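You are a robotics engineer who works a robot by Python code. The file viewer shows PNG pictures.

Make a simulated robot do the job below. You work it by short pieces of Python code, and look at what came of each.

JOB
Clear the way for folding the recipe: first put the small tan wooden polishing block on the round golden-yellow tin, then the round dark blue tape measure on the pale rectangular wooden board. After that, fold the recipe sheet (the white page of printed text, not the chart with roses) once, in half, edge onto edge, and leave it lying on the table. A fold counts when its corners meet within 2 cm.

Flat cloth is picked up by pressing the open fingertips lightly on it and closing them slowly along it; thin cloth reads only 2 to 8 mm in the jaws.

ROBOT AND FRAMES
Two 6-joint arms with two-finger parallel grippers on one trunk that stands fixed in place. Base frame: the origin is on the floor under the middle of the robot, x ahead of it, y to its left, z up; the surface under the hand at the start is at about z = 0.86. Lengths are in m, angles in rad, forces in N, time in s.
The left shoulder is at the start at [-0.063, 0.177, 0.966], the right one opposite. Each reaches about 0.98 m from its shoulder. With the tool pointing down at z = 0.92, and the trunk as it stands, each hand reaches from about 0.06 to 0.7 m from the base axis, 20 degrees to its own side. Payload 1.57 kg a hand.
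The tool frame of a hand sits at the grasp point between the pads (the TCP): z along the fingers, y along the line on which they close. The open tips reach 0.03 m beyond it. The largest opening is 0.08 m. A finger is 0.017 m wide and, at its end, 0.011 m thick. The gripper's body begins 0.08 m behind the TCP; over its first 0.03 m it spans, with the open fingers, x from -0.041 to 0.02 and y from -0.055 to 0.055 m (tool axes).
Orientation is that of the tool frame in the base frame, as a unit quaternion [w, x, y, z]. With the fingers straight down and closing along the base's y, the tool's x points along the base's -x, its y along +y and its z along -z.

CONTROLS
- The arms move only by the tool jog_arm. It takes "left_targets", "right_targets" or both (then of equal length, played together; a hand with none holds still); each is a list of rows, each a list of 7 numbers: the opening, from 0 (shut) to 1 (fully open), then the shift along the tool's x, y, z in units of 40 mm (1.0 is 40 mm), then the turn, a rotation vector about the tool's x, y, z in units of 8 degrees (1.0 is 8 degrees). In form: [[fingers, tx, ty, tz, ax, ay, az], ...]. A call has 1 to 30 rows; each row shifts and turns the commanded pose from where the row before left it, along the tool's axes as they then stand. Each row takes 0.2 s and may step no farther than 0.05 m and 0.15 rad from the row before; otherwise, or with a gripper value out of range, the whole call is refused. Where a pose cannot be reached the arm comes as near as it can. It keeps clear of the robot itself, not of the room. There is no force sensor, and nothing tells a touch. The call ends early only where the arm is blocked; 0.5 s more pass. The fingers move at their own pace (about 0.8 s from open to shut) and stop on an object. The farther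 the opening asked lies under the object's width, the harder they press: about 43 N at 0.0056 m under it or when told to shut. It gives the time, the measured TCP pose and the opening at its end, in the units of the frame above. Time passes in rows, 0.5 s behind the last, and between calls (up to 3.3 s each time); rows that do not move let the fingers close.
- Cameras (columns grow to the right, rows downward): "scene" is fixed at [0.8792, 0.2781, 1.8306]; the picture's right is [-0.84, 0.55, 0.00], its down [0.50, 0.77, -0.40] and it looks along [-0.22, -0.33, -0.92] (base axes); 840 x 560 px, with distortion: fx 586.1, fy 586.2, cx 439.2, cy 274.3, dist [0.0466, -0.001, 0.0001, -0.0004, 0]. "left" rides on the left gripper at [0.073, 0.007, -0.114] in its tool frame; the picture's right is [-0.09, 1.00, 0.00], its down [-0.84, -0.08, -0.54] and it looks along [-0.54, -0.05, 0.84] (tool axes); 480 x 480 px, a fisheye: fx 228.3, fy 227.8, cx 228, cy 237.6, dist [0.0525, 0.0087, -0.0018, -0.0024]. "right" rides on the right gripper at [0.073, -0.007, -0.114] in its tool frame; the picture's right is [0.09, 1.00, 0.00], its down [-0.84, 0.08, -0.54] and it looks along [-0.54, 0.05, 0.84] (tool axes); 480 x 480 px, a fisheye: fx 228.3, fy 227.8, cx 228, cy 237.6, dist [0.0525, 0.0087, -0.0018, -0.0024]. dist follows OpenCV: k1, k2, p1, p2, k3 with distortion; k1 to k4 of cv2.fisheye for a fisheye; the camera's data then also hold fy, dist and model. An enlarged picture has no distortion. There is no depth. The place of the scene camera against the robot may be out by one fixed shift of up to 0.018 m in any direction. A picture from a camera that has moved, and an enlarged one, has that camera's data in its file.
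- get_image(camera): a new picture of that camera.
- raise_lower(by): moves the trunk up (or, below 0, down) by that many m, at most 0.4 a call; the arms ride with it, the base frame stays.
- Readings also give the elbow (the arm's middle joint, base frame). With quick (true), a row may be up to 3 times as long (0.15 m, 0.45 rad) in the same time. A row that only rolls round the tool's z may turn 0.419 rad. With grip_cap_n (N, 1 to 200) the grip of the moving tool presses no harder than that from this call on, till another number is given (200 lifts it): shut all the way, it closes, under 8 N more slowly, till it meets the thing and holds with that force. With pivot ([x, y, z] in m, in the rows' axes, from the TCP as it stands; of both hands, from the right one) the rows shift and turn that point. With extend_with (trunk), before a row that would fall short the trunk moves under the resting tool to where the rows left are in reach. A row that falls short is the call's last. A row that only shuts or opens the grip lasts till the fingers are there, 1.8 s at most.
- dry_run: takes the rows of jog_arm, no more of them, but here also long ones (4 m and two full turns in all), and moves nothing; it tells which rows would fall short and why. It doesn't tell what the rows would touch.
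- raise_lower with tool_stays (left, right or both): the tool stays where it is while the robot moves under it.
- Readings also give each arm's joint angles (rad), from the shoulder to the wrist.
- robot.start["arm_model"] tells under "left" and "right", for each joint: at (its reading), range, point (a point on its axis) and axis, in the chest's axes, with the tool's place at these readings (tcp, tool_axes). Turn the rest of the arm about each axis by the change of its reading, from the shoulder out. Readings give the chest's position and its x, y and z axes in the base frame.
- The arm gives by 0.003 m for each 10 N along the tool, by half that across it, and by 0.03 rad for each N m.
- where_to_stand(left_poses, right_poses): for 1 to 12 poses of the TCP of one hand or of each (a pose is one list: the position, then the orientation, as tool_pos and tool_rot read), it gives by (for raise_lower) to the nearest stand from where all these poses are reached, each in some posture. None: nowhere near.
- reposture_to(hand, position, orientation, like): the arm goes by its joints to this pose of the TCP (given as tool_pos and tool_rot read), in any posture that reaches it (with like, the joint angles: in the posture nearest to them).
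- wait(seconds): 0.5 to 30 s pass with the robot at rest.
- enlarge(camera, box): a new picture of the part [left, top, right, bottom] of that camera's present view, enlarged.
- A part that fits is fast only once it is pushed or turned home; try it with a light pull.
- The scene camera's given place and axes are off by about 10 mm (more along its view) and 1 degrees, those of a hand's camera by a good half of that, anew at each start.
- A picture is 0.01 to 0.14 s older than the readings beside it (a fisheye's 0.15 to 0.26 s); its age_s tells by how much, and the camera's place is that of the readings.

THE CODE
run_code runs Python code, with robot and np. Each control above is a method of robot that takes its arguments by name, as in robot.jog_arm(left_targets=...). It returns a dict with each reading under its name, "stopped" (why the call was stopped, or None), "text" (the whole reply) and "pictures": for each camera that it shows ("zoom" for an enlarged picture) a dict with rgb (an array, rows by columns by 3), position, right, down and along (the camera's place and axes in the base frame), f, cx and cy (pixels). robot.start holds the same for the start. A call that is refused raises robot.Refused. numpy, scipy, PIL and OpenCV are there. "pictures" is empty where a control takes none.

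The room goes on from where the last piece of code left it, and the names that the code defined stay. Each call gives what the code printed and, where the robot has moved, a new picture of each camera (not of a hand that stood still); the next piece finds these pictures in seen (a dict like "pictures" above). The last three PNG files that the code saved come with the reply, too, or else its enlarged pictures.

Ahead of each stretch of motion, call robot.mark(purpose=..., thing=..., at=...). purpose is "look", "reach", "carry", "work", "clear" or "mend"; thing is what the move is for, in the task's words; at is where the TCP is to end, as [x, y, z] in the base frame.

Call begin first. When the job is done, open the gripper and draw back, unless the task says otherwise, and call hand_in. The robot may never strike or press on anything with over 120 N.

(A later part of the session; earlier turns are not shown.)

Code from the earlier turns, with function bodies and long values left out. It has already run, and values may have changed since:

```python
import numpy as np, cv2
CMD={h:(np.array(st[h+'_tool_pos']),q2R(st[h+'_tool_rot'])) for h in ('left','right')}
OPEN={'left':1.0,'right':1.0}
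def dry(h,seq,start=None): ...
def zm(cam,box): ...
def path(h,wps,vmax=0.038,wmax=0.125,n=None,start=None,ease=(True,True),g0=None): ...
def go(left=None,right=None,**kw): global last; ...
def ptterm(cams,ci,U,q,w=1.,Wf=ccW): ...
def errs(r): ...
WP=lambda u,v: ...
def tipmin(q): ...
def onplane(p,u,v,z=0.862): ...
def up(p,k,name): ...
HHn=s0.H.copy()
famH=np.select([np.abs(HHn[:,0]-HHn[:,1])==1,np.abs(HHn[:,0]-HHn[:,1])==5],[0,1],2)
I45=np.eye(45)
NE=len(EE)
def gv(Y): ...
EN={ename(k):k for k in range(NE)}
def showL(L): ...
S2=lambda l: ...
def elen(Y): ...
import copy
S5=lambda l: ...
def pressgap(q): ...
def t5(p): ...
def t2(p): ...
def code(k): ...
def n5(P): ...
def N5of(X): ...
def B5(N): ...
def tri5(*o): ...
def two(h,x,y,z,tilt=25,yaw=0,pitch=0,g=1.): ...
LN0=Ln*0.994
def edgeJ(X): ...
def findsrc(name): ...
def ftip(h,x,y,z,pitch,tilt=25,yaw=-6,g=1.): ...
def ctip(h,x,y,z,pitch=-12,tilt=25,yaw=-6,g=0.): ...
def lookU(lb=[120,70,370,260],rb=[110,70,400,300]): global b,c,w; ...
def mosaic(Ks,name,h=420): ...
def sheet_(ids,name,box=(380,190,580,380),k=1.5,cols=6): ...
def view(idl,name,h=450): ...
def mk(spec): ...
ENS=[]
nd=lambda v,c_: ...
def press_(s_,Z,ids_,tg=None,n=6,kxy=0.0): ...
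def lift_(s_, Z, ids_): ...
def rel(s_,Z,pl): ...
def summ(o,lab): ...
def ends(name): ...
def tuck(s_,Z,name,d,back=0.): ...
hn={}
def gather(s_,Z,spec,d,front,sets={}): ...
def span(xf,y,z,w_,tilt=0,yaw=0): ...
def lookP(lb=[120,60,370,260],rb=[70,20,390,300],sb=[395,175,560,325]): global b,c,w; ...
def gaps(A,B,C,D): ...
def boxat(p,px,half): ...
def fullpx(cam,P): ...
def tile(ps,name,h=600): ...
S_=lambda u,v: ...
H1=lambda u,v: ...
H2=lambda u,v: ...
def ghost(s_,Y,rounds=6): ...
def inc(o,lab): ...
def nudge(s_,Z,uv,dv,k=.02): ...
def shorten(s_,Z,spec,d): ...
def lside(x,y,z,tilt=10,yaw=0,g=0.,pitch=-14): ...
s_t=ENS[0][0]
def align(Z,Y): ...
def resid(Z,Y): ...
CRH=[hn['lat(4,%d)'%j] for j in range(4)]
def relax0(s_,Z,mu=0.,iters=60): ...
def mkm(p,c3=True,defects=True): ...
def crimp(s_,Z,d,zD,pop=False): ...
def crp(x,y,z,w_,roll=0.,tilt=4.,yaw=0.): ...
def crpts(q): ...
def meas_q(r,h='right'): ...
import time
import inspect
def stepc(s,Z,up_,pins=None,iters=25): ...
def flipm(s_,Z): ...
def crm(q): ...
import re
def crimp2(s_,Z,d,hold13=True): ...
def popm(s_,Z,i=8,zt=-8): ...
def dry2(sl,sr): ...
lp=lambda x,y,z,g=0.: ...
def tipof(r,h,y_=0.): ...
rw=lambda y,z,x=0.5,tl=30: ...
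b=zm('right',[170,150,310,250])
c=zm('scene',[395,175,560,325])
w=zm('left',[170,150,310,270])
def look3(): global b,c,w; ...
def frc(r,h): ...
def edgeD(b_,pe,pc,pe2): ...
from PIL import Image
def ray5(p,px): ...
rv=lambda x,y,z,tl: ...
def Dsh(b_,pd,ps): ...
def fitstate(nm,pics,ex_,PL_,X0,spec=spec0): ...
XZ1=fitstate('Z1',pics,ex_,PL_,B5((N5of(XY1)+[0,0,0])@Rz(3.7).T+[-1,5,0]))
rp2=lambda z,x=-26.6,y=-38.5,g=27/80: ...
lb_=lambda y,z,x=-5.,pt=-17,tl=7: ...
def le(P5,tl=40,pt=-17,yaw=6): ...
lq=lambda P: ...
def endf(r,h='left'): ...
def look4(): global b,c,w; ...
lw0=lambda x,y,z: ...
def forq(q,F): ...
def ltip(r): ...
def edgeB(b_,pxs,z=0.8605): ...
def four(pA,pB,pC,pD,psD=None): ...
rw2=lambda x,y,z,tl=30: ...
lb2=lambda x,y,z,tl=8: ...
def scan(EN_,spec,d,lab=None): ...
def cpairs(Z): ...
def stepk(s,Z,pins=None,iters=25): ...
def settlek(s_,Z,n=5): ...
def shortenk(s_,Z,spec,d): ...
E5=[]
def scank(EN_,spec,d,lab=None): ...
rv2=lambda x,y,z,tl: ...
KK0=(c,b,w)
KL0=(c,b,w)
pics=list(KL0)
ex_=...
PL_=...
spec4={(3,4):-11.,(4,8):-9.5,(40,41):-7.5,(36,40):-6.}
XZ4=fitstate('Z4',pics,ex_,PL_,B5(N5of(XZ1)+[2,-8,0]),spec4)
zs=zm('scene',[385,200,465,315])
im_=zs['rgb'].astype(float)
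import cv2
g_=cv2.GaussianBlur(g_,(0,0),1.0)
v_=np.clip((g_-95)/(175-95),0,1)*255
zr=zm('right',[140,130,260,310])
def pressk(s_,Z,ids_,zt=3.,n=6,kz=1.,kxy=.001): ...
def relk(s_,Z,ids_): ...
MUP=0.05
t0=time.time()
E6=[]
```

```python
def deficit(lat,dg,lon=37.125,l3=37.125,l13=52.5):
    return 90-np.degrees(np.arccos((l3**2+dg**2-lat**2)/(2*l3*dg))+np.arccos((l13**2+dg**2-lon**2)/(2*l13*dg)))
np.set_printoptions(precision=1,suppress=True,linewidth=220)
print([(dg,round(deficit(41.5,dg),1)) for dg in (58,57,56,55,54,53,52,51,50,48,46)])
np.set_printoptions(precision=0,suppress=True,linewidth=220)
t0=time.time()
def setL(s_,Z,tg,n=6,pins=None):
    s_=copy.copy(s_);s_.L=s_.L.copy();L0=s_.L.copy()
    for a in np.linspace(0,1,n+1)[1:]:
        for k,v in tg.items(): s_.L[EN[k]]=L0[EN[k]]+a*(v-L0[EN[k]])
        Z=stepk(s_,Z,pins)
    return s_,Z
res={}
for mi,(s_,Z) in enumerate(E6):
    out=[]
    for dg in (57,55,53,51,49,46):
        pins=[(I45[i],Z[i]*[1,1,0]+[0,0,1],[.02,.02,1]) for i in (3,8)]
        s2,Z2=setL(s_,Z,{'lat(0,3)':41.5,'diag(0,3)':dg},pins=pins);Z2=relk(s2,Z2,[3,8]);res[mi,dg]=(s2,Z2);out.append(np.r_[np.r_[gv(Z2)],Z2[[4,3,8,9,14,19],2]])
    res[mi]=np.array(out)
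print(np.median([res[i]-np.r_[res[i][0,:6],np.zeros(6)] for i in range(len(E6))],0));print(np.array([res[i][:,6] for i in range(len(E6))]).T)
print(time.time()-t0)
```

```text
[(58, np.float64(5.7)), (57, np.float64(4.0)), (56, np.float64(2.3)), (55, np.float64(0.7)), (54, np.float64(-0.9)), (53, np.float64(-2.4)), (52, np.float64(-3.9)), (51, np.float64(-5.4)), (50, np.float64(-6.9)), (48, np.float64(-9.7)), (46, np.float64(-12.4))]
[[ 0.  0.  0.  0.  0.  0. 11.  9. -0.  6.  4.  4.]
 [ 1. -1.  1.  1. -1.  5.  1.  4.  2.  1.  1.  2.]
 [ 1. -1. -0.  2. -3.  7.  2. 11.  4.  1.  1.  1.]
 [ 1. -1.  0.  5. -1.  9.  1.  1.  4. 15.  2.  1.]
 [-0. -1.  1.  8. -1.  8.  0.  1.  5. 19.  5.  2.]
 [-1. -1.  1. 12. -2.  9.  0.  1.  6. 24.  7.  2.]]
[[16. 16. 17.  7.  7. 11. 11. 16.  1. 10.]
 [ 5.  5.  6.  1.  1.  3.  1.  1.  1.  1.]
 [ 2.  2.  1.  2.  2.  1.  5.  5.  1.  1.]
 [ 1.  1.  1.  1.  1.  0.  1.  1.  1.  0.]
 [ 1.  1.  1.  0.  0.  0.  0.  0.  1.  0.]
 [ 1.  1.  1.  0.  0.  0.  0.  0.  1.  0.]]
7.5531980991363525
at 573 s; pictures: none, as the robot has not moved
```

```python
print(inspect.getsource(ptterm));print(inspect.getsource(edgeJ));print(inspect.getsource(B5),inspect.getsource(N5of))
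print(NE,len(s_.L),LN0[:3],[(np.unique(e[0].kh.round(2)),round(e[0].soft,2),np.unique(e[0].k[NE:].round(3)),np.degrees(np.abs(e[0].th0).max()).round(),e[0].k[0]) for e in ENS])
up(KK0[0],1.5,'c.png');up(KK0[1],2,'r.png')
```

```text
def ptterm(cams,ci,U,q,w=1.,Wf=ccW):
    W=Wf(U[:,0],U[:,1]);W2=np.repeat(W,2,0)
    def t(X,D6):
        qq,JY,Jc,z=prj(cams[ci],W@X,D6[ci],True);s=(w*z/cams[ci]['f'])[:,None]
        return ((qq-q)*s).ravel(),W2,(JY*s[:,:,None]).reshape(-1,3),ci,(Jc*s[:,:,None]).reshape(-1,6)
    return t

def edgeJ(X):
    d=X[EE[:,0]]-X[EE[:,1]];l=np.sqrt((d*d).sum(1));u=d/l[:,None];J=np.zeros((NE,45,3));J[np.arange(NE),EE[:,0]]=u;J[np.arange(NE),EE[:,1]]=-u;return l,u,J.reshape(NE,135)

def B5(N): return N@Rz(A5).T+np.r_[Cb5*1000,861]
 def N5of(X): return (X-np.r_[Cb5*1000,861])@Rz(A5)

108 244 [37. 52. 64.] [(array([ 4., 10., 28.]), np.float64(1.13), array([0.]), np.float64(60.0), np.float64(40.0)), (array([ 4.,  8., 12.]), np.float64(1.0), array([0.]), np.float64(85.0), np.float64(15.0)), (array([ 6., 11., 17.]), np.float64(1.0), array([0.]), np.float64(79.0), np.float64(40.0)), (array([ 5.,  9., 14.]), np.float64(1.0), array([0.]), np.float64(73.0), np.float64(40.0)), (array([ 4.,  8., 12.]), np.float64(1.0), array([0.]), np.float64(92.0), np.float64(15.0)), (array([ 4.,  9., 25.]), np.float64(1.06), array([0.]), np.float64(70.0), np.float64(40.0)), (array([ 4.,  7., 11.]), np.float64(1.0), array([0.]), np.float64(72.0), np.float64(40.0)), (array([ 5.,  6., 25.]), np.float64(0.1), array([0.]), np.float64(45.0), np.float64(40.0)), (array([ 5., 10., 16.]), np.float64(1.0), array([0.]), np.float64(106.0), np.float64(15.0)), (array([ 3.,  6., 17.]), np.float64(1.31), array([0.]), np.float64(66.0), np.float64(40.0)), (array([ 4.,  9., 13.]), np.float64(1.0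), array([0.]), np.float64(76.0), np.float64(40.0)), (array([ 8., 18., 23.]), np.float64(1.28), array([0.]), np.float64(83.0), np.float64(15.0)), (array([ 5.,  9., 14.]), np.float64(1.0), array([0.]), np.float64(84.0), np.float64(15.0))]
at 573 s; pictures: c.png, r.png
```

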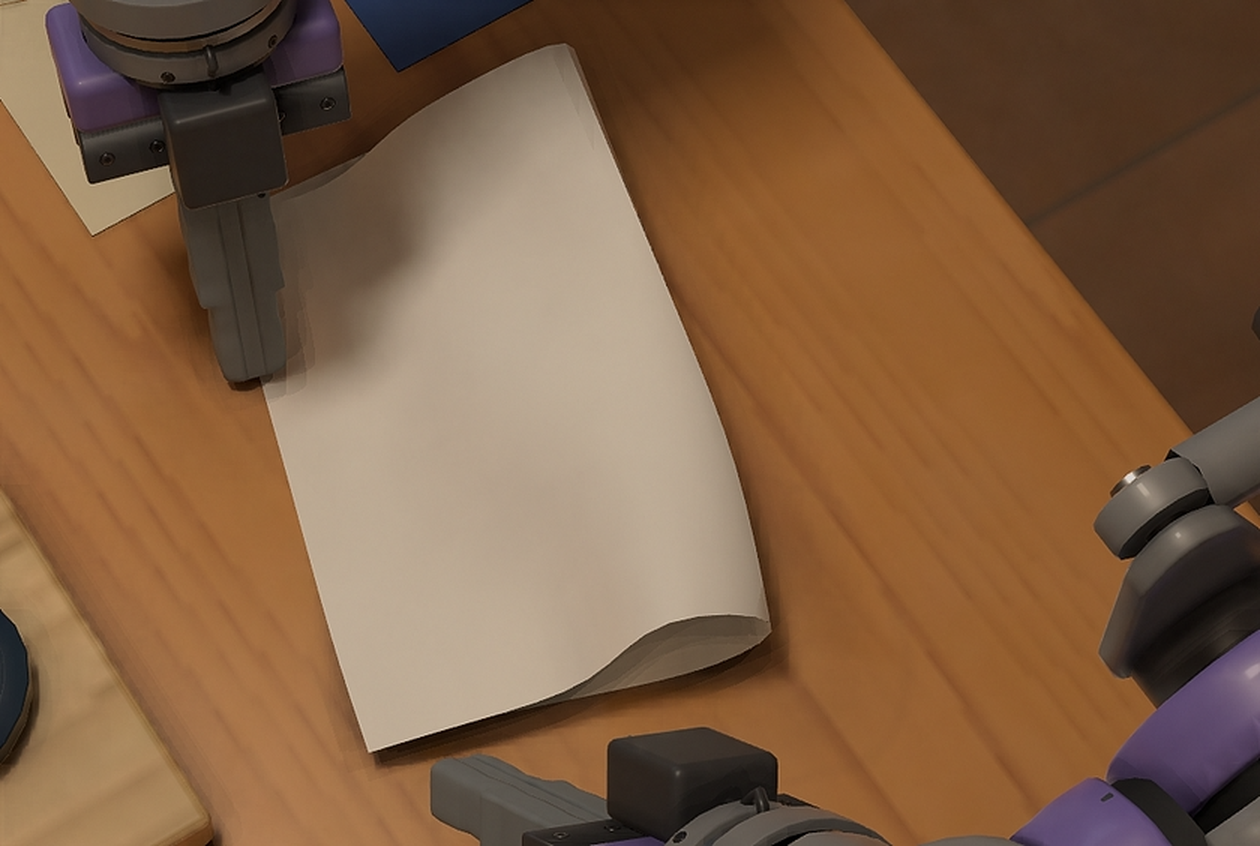

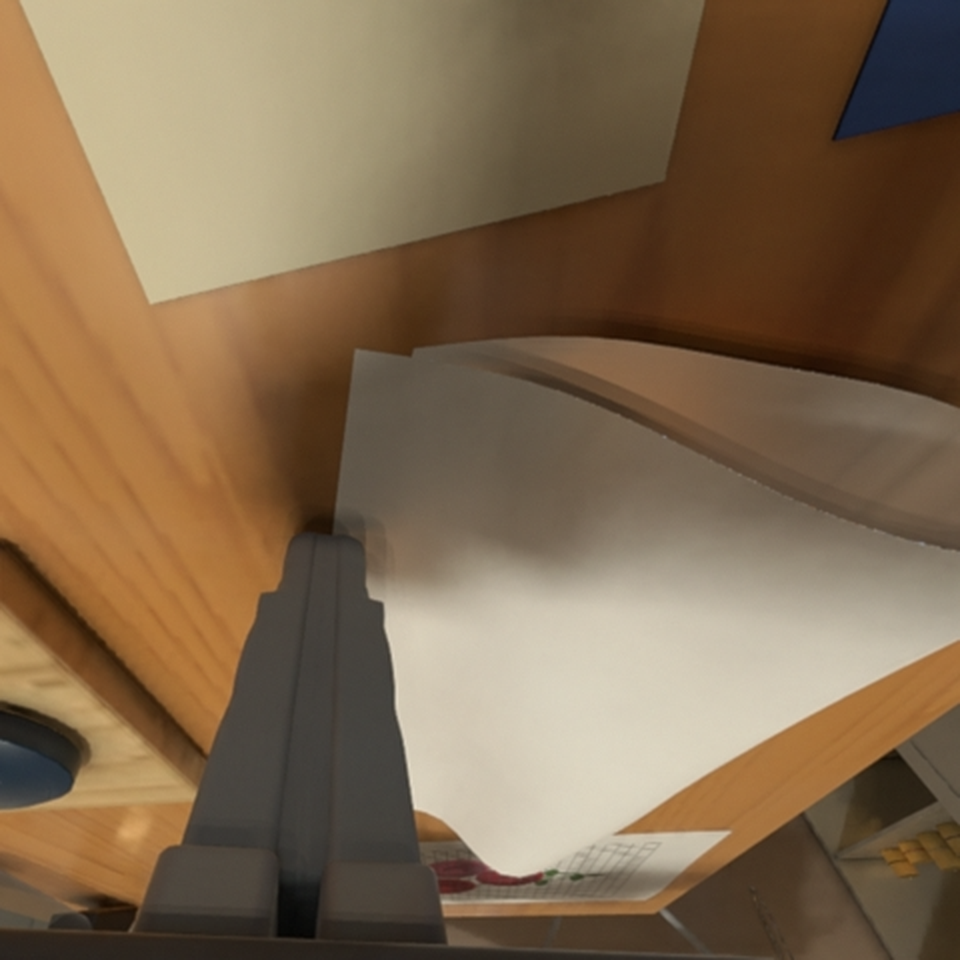

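```python
inv={v:k for k,v in hn.items()}
for s_,Z in ENS[:5]+ENS[7:8]:
    k=np.argsort(-np.abs(s_.th0))[:9];print([(inv.get(i,i),round(np.degrees(s_.th0[i]))) for i in k]);d=s_.L[:NE]-LN0;k=np.argsort(-np.abs(d))[:6];ie={v:k for k,v in EN.items()};print('   ',[(ie[i],round(d[i],1)) for i in k])
ks=[k for k in range(560,700) if re.search(r'SEL\s*=|SEL\.append',code(k))];print(ks)
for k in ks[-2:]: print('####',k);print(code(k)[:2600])
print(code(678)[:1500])
```

```text
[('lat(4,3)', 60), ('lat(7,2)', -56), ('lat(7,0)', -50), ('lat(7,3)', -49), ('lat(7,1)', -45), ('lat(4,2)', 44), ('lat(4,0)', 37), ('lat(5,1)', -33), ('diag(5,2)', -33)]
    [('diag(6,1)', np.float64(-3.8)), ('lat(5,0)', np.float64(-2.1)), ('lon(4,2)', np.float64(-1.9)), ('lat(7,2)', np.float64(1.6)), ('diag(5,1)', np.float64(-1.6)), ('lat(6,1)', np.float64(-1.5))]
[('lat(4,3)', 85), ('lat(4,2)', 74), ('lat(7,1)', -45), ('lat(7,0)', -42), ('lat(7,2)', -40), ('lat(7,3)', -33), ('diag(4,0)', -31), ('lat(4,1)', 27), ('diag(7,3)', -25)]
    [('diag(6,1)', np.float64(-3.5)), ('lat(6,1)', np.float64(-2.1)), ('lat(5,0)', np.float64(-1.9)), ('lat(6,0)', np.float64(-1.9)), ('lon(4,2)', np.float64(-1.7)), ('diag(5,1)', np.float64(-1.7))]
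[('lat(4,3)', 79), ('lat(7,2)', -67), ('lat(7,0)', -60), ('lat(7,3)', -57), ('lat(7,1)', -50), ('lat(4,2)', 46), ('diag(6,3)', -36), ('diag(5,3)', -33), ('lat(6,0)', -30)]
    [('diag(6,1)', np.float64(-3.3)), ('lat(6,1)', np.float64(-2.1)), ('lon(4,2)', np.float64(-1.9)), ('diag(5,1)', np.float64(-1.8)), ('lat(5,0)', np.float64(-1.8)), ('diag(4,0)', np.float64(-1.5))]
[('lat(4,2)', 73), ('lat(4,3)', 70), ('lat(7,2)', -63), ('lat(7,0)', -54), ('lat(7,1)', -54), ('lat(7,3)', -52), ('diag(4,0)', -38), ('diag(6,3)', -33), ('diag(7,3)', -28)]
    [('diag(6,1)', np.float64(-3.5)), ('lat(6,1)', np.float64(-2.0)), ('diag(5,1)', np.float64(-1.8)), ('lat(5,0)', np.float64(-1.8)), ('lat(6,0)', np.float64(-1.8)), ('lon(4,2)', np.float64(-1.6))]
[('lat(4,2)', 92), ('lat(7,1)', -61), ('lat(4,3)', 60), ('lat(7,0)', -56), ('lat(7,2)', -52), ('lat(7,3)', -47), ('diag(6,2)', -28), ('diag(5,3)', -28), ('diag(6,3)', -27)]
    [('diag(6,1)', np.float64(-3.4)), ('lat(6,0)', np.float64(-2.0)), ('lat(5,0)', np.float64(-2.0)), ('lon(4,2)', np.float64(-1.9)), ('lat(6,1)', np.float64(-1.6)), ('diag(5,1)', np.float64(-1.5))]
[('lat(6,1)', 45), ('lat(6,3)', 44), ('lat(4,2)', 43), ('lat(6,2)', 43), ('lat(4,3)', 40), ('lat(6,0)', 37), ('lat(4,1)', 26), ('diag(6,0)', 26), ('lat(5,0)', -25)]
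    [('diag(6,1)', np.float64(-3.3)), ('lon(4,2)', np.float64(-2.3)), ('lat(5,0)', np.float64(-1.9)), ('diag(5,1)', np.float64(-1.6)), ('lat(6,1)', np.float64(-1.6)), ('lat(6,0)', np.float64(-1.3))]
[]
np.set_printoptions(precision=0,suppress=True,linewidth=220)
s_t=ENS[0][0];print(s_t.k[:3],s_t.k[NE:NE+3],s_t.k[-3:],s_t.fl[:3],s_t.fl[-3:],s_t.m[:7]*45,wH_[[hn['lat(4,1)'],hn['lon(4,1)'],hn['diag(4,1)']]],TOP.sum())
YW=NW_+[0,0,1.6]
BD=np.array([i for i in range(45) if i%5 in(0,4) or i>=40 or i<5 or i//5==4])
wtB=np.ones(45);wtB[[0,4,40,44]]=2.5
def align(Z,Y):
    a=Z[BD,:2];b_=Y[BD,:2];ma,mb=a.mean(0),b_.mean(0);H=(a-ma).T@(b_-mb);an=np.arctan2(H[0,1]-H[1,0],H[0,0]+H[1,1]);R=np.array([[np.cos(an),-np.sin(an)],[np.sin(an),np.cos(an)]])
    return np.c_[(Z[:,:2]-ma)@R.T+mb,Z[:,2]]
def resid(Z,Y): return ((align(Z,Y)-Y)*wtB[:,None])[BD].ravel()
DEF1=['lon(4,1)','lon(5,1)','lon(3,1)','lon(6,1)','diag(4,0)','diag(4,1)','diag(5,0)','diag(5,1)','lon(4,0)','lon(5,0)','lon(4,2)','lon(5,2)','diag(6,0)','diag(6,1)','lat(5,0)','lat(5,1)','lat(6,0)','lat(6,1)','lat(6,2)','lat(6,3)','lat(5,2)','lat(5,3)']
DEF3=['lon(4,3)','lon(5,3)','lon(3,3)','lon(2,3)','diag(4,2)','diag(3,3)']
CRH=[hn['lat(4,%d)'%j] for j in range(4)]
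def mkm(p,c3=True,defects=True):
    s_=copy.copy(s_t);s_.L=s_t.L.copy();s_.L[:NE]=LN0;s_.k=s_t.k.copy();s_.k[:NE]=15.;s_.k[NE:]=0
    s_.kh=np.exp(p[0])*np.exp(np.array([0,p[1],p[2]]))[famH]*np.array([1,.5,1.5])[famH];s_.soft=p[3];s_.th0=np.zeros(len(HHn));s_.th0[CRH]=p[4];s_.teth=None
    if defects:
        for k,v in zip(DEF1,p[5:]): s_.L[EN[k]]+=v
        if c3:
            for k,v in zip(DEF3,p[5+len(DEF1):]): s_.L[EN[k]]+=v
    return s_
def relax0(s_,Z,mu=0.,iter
at 573 s; pictures: none, as the robot has not moved
```

```python
def clean(kh_,soft,set_,dfs):
    s_=copy.copy(s_t);s_.L=s_t.L.copy();s_.L[:NE]=LN0;s_.k=s_t.k.copy();s_.k[:NE]=30.;s_.k[NE:]=0;s_.kh=kh_*np.array([1,.5,1.5])[famH];s_.soft=soft;s_.th0=np.zeros(len(HHn));s_.th0[CRH]=set_;s_.teth=None;s_.fl=np.ones(45);s_.Q=None
    for k,v in dfs.items(): s_.L[EN[k]]+=v
    return s_
# a plain teardrop fold to start from
prof=np.array([[0,1],[-37,1],[-74,1],[-111,4],[-135,32],[-104,52],[-69,40],[-36,22],[-3,5.]]);Y0=np.array([[p_[0],-52.5*j,p_[1]] for p_ in prof for j in range(5)])
t0=time.time()
for kh_,soft,set_ in ((2,.5,0),(3,.5,0),(4,.5,0),(4,.8,0),(6,.8,0),(6,.5,.7),(10,.5,1.2),(10,.8,.7)):
    s_=clean(kh_,soft,set_,{});Z=settlek(s_,Y0,5);print(kh_,soft,set_,np.r_[gv(Z)],Z[2::5,0]-Z[2,0],Z[2::5,2])
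    for dfs in ({'lon(4,1)':-5,'lon(4,3)':-5,'lon(4,2)':-4},{'lon(5,1)':-5,'lon(5,3)':-5,'lon(5,2)':-4},{'lon(5,1)':-5,'lon(5,3)':-5,'lon(5,2)':-4,'diag(5,0)':-1.5,'diag(5,1)':-3,'diag(5,2)':-3,'diag(5,3)':-1.5}):
        s2,Z2=setL(s_,Z,{k:LN0[EN[k]]+v for k,v in dfs.items()});Z2=settlek(s2,Z2,4);print('     ',np.r_[gv(Z2)],Z2[40:,2],Z2[20::5,2],Z2[24::5,2])
print(time.time()-t0)
```

```text
2 0.5 0 [-81.  37.   3.  -8.  50.   1.] [   0.  -36.  -73. -109. -145. -137. -101.  -71.  -36.] [ 1.  1.  1.  0.  5. 41. 32. 13.  2.]
      [-96.  39.   0. -17.  54.   1.] [1. 2. 2. 2. 2.] [ 1. 10. 32. 18.  1.] [21. 38. 24.  9.  2.]
      [-165.   27.   22.  -91.   42.    1.] [23. 20. 14.  8.  2.] [ 1.  1.  8. 34. 23.] [ 4. 21. 38. 22.  2.]
      [-95.  34.   5. -17.  49.   1.] [6. 2. 2. 3. 2.] [ 2. 23. 47. 28.  6.] [23. 42. 34. 13.  2.]
3 0.5 0 [-94.  38.   2. -14.  54.   1.] [   0.  -36.  -72. -108. -143. -141. -104.  -73.  -42.] [ 1.  1.  1.  0.  7. 43. 41. 22.  2.]
      [-105.   39.    1.  -24.   56.    1.] [2. 2. 2. 2. 2.] [ 1.  3. 33. 23.  2.] [24. 47. 35. 17.  2.]
      [-181.   27.   46.  -95.   47.   33.] [47. 49. 46. 42. 34.] [ 1.  1.  1. 35. 47.] [ 3. 20. 48. 46. 34.]
      [-107.   36.   12.  -26.   53.    1.] [13.  8.  4.  2.  2.] [ 2. 17. 49. 36. 13.] [26. 52. 41. 20.  2.]
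4 0.5 0 [-34.  54.   0.  51.  72.  -0.] [   0.  -36.  -72. -108. -111.  -76.  -43.  -12.   21.] [ 1.  1.  0.  6. 42. 49. 33. 14.  1.]
      [-106.   42.    3.  -21.   60.    1.] [4. 3. 2. 2. 2.] [ 0.  4. 33. 24.  4.] [31. 51. 40. 20.  2.]
      [-45.  54.   0.  40.  73.  -0.] [1. 1. 2. 6. 1.] [14. 47. 40. 19.  1.] [55. 44. 17.  7.  1.]
      [-293.   -6.   11. -293.    7.   16.] [12. 31. 17. 36. 17.] [ 1.  1.  0.  1. 12.] [ 1.  0.  1. 10. 17.]
4 0.8 0 [-95.  38.   8. -18.  53.   1.] [   0.  -36.  -72. -108. -143. -143. -107.  -75.  -45.] [ 1.  1.  1.  0.  7. 43. 44. 26.  4.]
      [-101.   40.    2.  -22.   56.    1.] [2. 2. 2. 2. 2.] [ 1.  6. 32. 22.  2.] [27. 49. 38. 19.  2.]
      [-202.   21.   66. -134.   35.   98.] [67. 77. 86. 93. 99.] [ 1.  1.  1. 36. 67.] [ 1. 14. 49. 77. 99.]
      [-106.   37.   18.  -28.   53.    1.] [19. 14.  8.  2.  2.] [ 1. 17. 49. 40. 19.] [27. 53. 42. 21.  2.]
6 0.8 0 [-43.  53.   2.  42.  71.  -0.] [   0.  -36.  -72. -108. -115.  -82.  -48.  -18.   13.] [ 1.  1.  0.  7. 42. 55. 41. 22.  2.]
      [-102.   44.   18.  -22.   61.    1.] [19. 16. 12.  8.  2.] [ 0. 10. 39. 36. 19.] [33. 54. 44. 24.  2.]
      [-290.   -1.   27. -290.    7.   25.] [28. 38. 23. 38. 26.] [ 1.  1.  0. 16. 28.] [ 1.  1.  0. 14. 26.]
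      [-293.   -6.   12. -291.    1.   11.] [13. 31. 22. 24. 12.] [ 1.  1.  0.  1. 13.] [14.  1.  0.  6. 12.]
6 0.5 0.7 [-25.  26.   2.  13.  30.  -0.] [   0.  -37.  -73. -110. -137. -104.  -69.  -36.   -3.] [ 1.  1.  1.  2. 27. 45. 35. 19.  3.]
      [-51.  30.  18.  -3.  36.   1.] [19. 13.  7.  2.  2.] [ 1. 37. 47. 35. 19.] [25. 34. 24. 10.  2.]
      [-43.  28.  18.  -6.  33.   1.] [19. 14.  7.  2.  2.] [ 3. 40. 49. 38. 19.] [34. 45. 44. 23.  2.]
      [-40.  27.  14.   3.  32.   2.] [15.  6.  3.  2.  3.] [ 5. 40. 51. 35. 15.] [37. 45. 36. 18.  3.]
10 0.5 1.2 [-17.  18.   8.   7.  20.  -0.] [   0.  -37.  -73. -110. -141. -107.  -71.  -37.   -3.] [ 1.  1.  1.  2. 22. 39. 33. 19.  4.]
      [-24.  20.  23.   1.  24.   1.] [24. 17.  9.  2.  2.] [ 5. 37. 45. 37. 24.] [28. 35. 23. 12.  2.]
      [-27.  21.  21.  -4.  24.   3.] [22. 17. 10.  2.  4.] [ 4. 37. 44. 37. 22.] [30. 40. 41. 22.  4.]
      [-27.  19.  23.   0.  23.   1.] [24. 13.  8.  2.  2.] [ 4. 36. 49. 39. 24.] [31. 41. 32. 17.  2.]
10 0.8 0.7 [-27.  31.  15.  12.  35.  -0.] [   0.  -37.  -73. -110. -134. -104.  -67.  -35.   -3.] [ 1.  1.  0.  4. 30. 51. 45. 28.  9.]
      [-57.  31.  43. -10.  41.   1.] [44. 35. 25. 14.  2.] [ 1. 37. 58. 56. 44.] [24. 40. 33. 19.  2.]
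      [-43.  31.  30.  -5.  38.   1.] [31. 24. 14.  3.  2.] [ 5. 42. 54. 47. 31.] [38. 50. 47. 24.  2.]
      [-41.  30.  32.   1.  37.   1.] [33. 22. 15.  6.  2.] [ 6. 42. 59. 49. 33.] [40. 50. 40. 21.  2.]
2.536436080932617
at 573 s; pictures: none, as the robot has not moved
```

```python
np.set_printoptions(precision=1,suppress=True,linewidth=220)
r4=lambda x,y,z,w_=26.,tl=-2,yw=4:two('right',x,y,z,tl,yw,0,w_/80)
sr=path('right',[r4(-28,-214,70,34,10),r4(-56,-210,68,26,0),r4(-60,-209,54),r4(-67,-211,36),r4(-73,-213,22)],vmax=0.011)
t_=dry('right',sr+[r4(-80,-216,-8)])['text'];print(len(sr),t_,[round((tipmin(q)-0.861)*1000) for q in sr],min(pressgap(q) for q in sr))
assert t_.startswith('every')
robot.mark(purpose='mend',thing='recipe sheet',at=[float(v) for v in sr[-1][0]])
r=go(right=sr);errs(r)
lookP(lb=[70,130,310,330],rb=[70,90,390,330])
```

```text
13 every row is in reach [55, 60, 66, 70, 70, 69, 68, 57, 47, 37, 29, 24, 21] 0.1124790243444902
left [0.7 0.  0.9] err mm [-0.2 -0.1 -1.2] rot deg [-0.2  0.1 -0.5] w 0.0
right [ 0.6 -0.2  0.9] err mm [0.2 1.3 1.4] rot deg [ 0.5  0.4 -0.1] w 0.0256
stopped: None clock 576.3 chest [-0.0916, 0.0001, 0.9699]
left [-0.2 -0.1 -1.2] [-3.7  1.7 -8.4] 0.0
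right [0.2 1.3 1.4] [ 8.7  6.3 -1.5] 0.0256
at 577 s; pictures: scene, right, c.png, l.png, r.png
```

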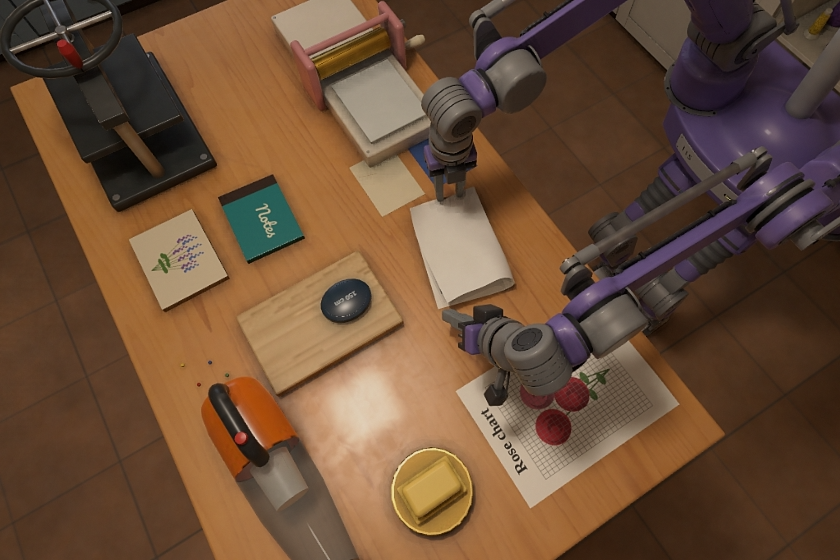

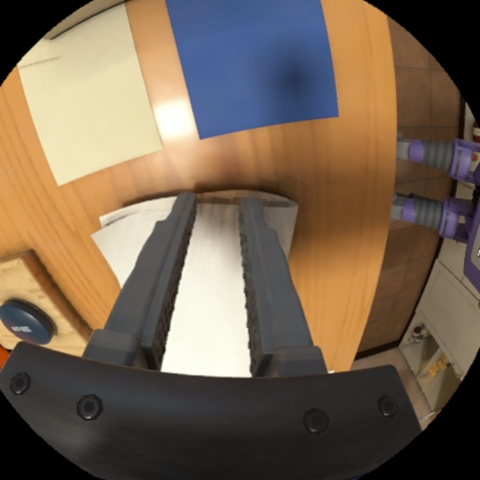

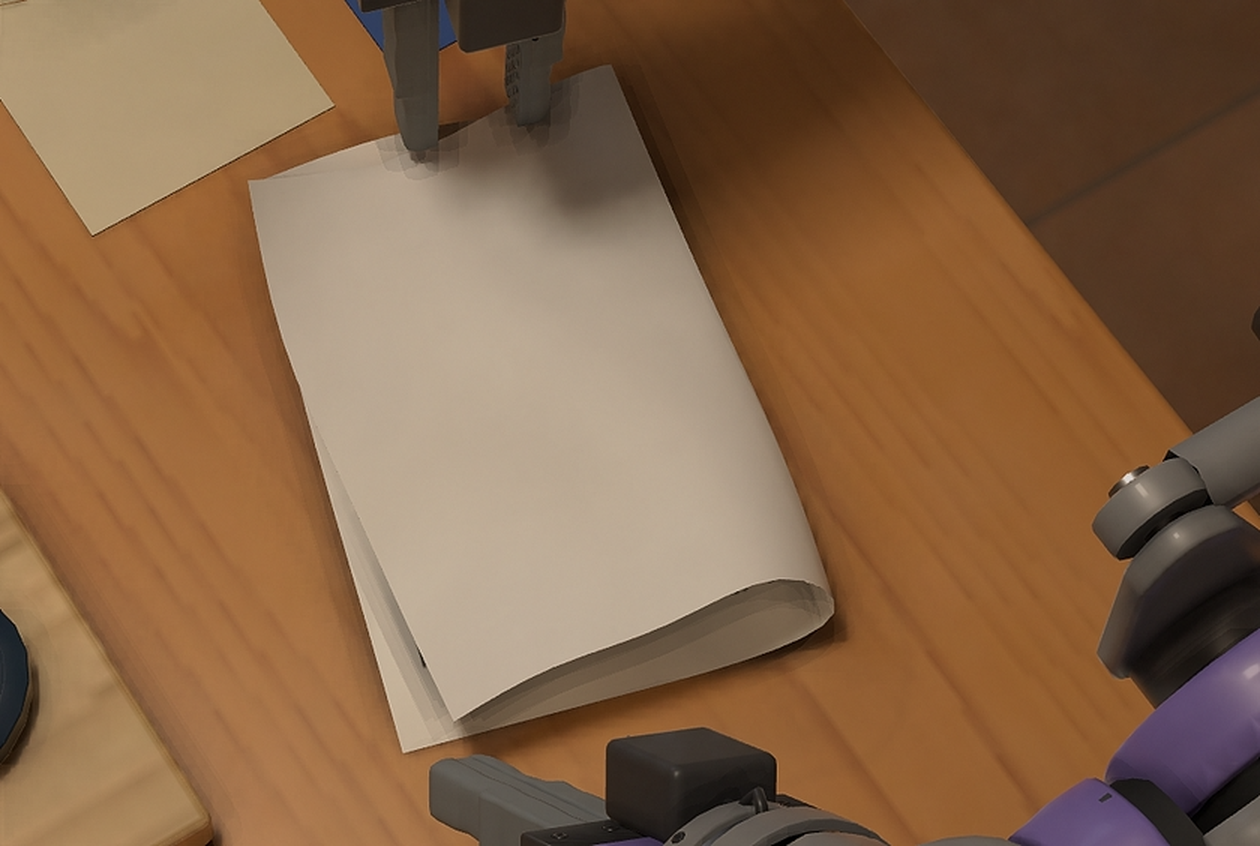

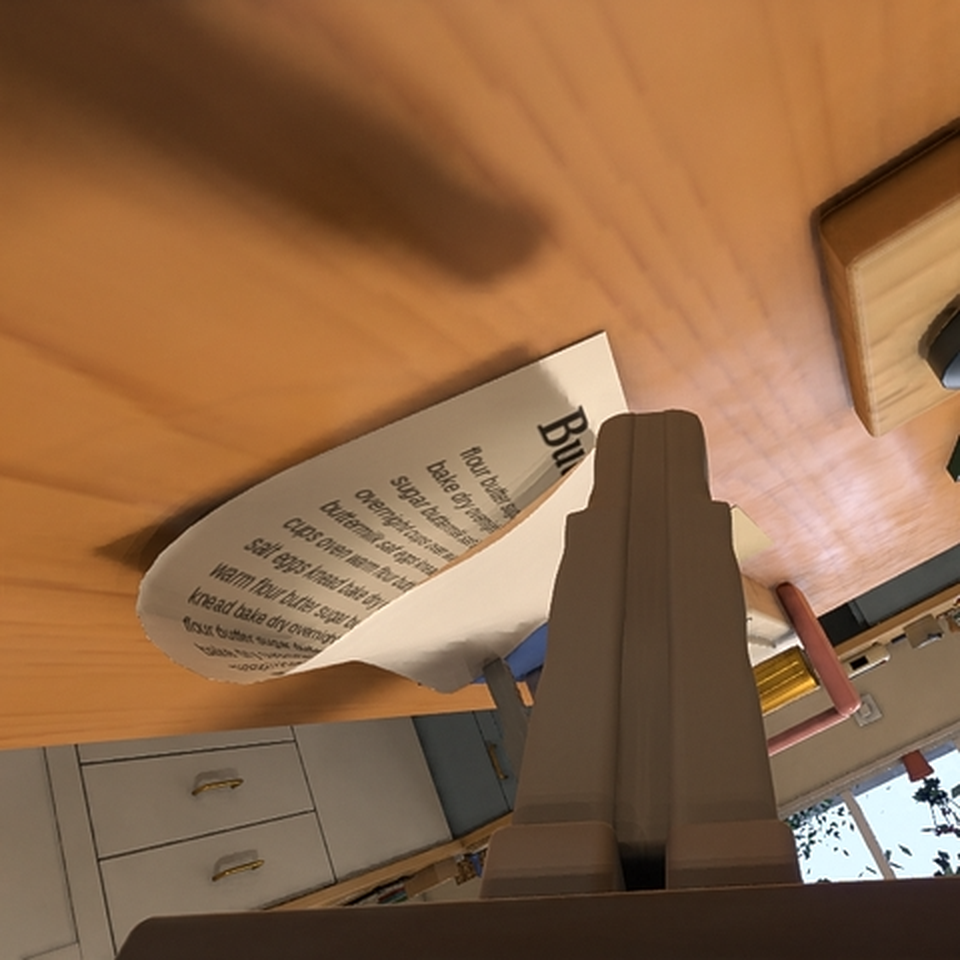

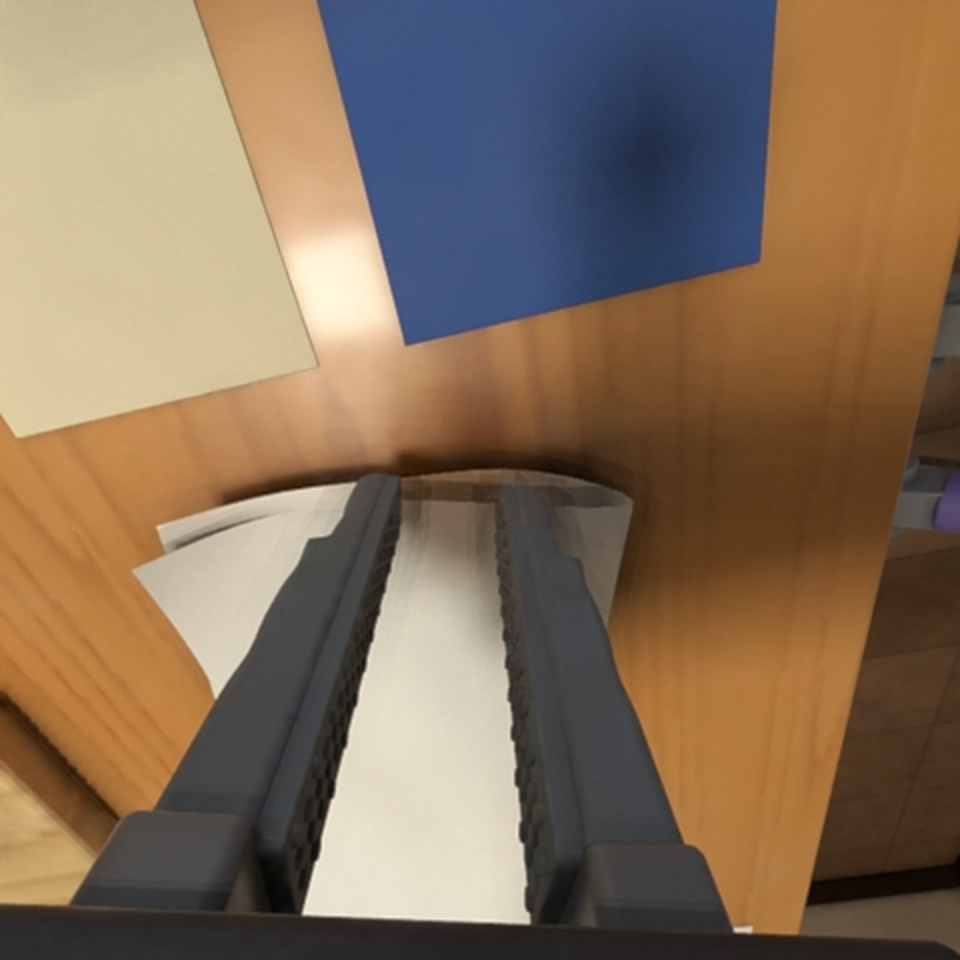

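```python
KM0=(c,b,w)
P,R,g=meas_q(r,'right');print([n5(P+R@[x_,s*(g*.04+.0055),0.03]) for s in (1,-1) for x_ in (.0085,-.0085)])
print('crease end',tri5((c,*t5((611,66))),(b,*t2((633,502)))),'A',tri5((c,*t5((248,181))),(b,*t2((133,571)))))
for z_ in (18,22,26): print(z_,n5(onplane(b,*t2((450,502)),0.861+z_/1000)),n5(onplane(c,*t5((475,122)),0.861+z_/1000)))
for z_ in (4,8,12): print('lower',z_,n5(onplane(b,*t2((450,470)),0.861+z_/1000)))
print('shadow',n5(onplane(b,*t2((450,455)),0.8605)))
up(zm('right',[170,170,310,240]),2,'r.png')
```

```text
[array([ -91.8, -212.8,   23.5]), array([ -93. , -195.8,   23. ]), array([ -55.3, -210.3,   23.2]), array([ -56.5, -193.3,   22.7])]
crease end (array([-121.2, -211.7,   23.9]), array([1.3, 1.3])) A (array([   3.8, -182. ,   41.5]), array([0.2, 0.2]))
18 [ -71.5 -201.8   18. ] [ -74.8 -203.3   18. ]
22 [ -71.4 -203.5   22. ] [ -74.3 -201.    22. ]
26 [ -71.2 -205.1   26. ] [ -73.7 -198.6   26. ]
lower 4 [ -70.6 -206.2    4. ]
lower 8 [ -70.5 -207.6    8. ]
lower 12 [ -70.4 -209.    12. ]
shadow [ -70.1 -209.4   -0.5]
at 577 s; pictures: r.png
```

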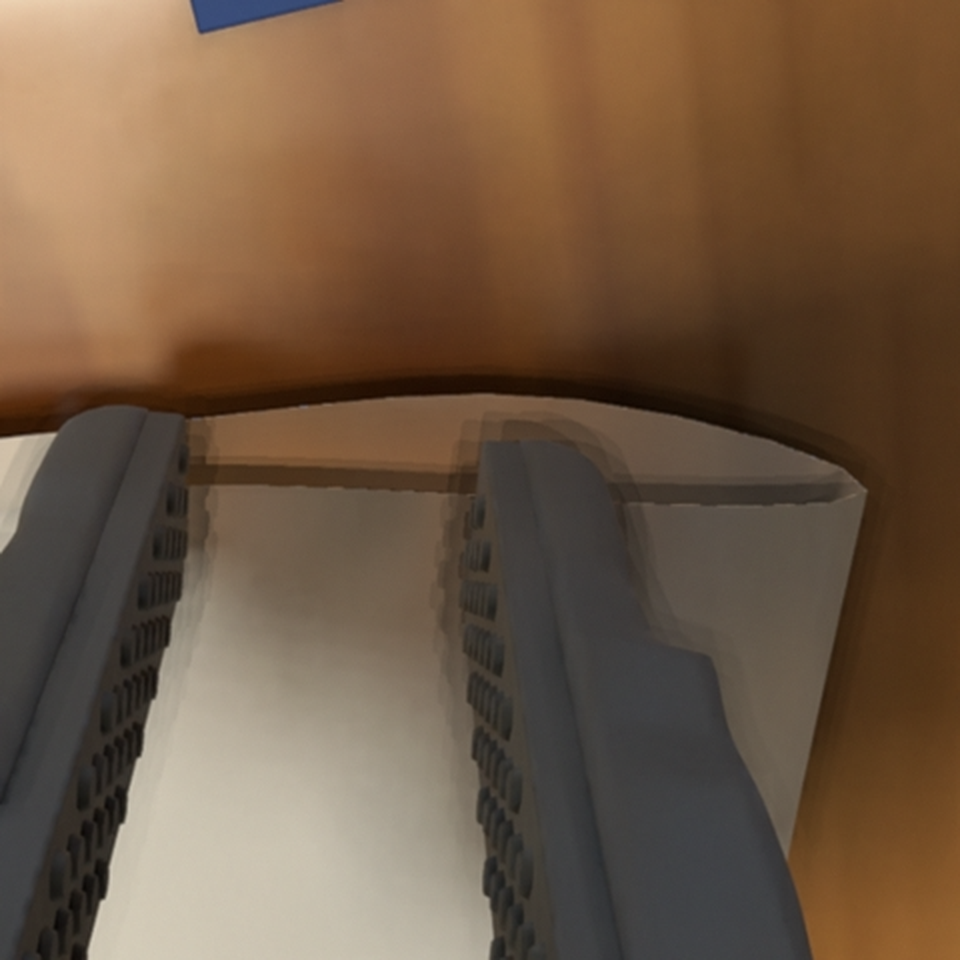

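```python
b=KM0[1];c=KM0[0]
for z_ in (0,10,20,30): print('D ray',n5(onplane(b,*t2((157,526)),0.861+z_/1000)),'crease',n5(onplane(b,*t2((633,502)),0.861+z_/1000)),n5(onplane(c,*t5((611,66)),0.861+z_/1000)))
W=WP(np.array([148.5,185.6,222.75,111.4]),np.array([210.,210,210,210]));print(W[:,4::5].round(2).tolist())
cZ,bZ=KL0[0],KL0[1];print('free: crease end',tri5((cZ,*t5((578,44))),(bZ,*t2((833,570)))))
up(zm('scene',[415,175,505,235]),1.5,'c.png');up(zm('right',[85,170,205,270]),2,'r.png')
```

```text
D ray [  19.9 -172.2    0. ] crease [-129.9 -203.2    0. ] [-126.9 -226.6    0. ]
D ray [  14.2 -177.8   10. ] crease [-125.7 -206.7   10. ] [-125.1 -220.6   10. ]
D ray [   8.4 -183.4   20. ] crease [-121.5 -210.2   20. ] [-123.2 -214.6   20. ]
D ray [   2.6 -188.9   30. ] crease [-117.3 -213.7   30. ] [-121.3 -208.5   30. ]
[[0.0, 0.0, -0.02, 0.1, 0.85, 0.1, -0.02, 0.0, 0.0], [0.0, 0.0, 0.0, -0.02, 0.1, 0.85, 0.1, -0.02, 0.0], [0.0, 0.0, 0.0, 0.0, -0.02, 0.1, 0.85, 0.1, -0.02], [0.0, -0.02, 0.1, 0.85, 0.1, -0.02, 0.0, 0.0, 0.0]]
free: crease end (array([-109. , -208. ,   47.2]), array([0.4, 0.4]))
at 577 s; pictures: c.png, r.png
```

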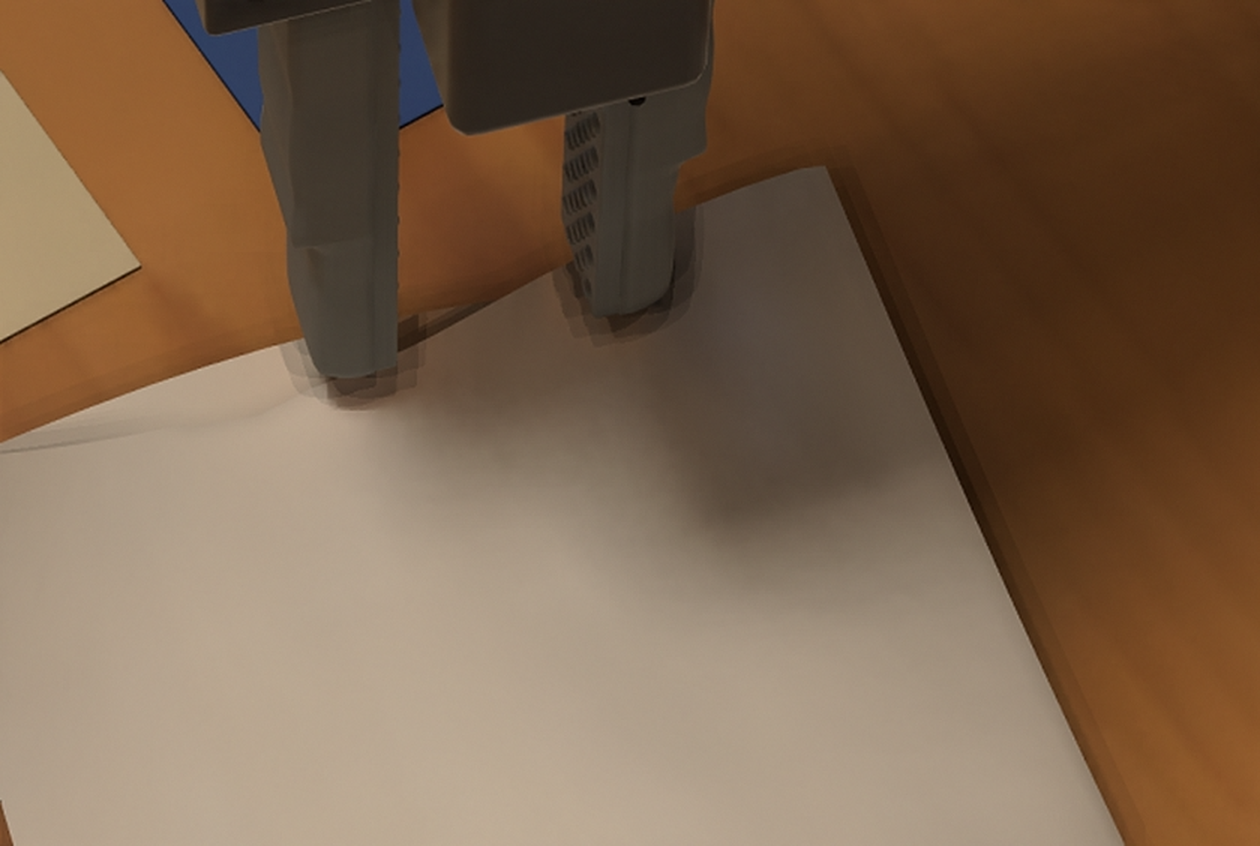

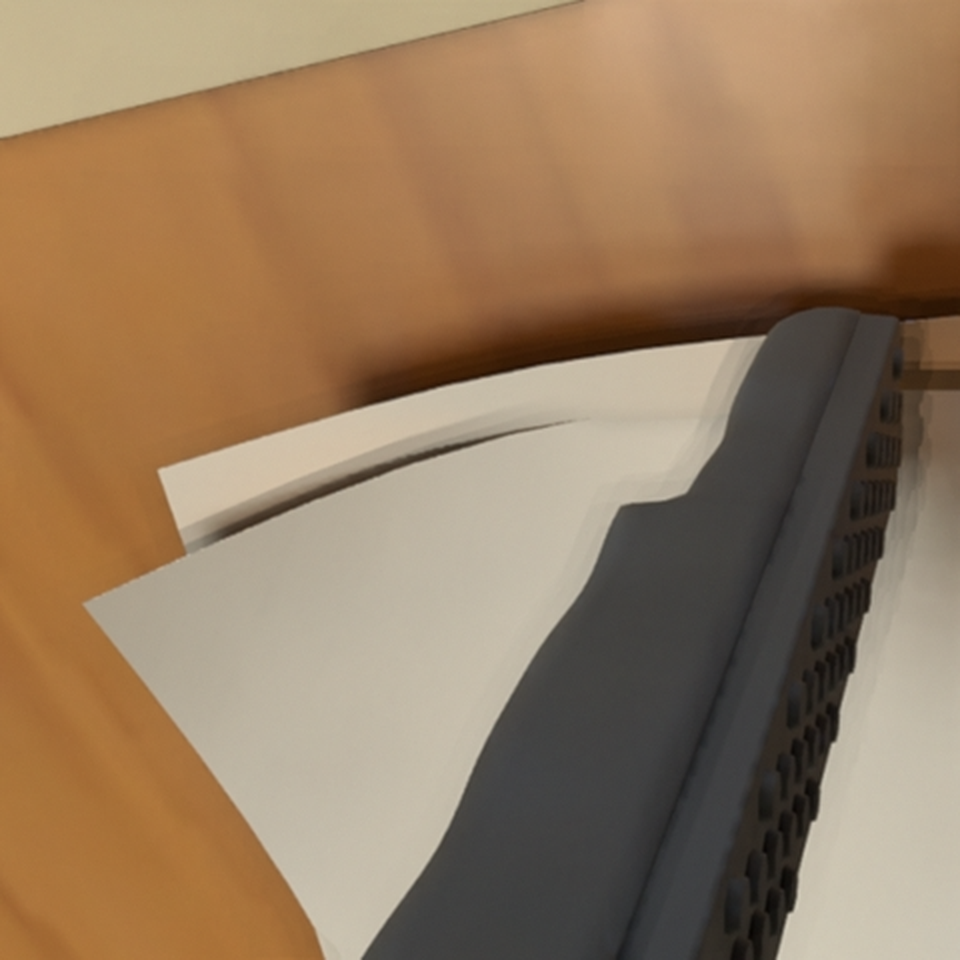

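```python
import time
lookP(lb=[70,130,310,330],rb=[120,120,360,300])
print(CMD['right'][0],OPEN)
print(frc(last,'right'),tipof(last,'right'))
```

```text
[ 0.6 -0.2  0.9] {'left': 0.0, 'right': 0.325}
[-2.   8.4  4.6] [ -73.6 -211.5   23.4]
at 577 s; pictures: c.png, l.png, r.png
```

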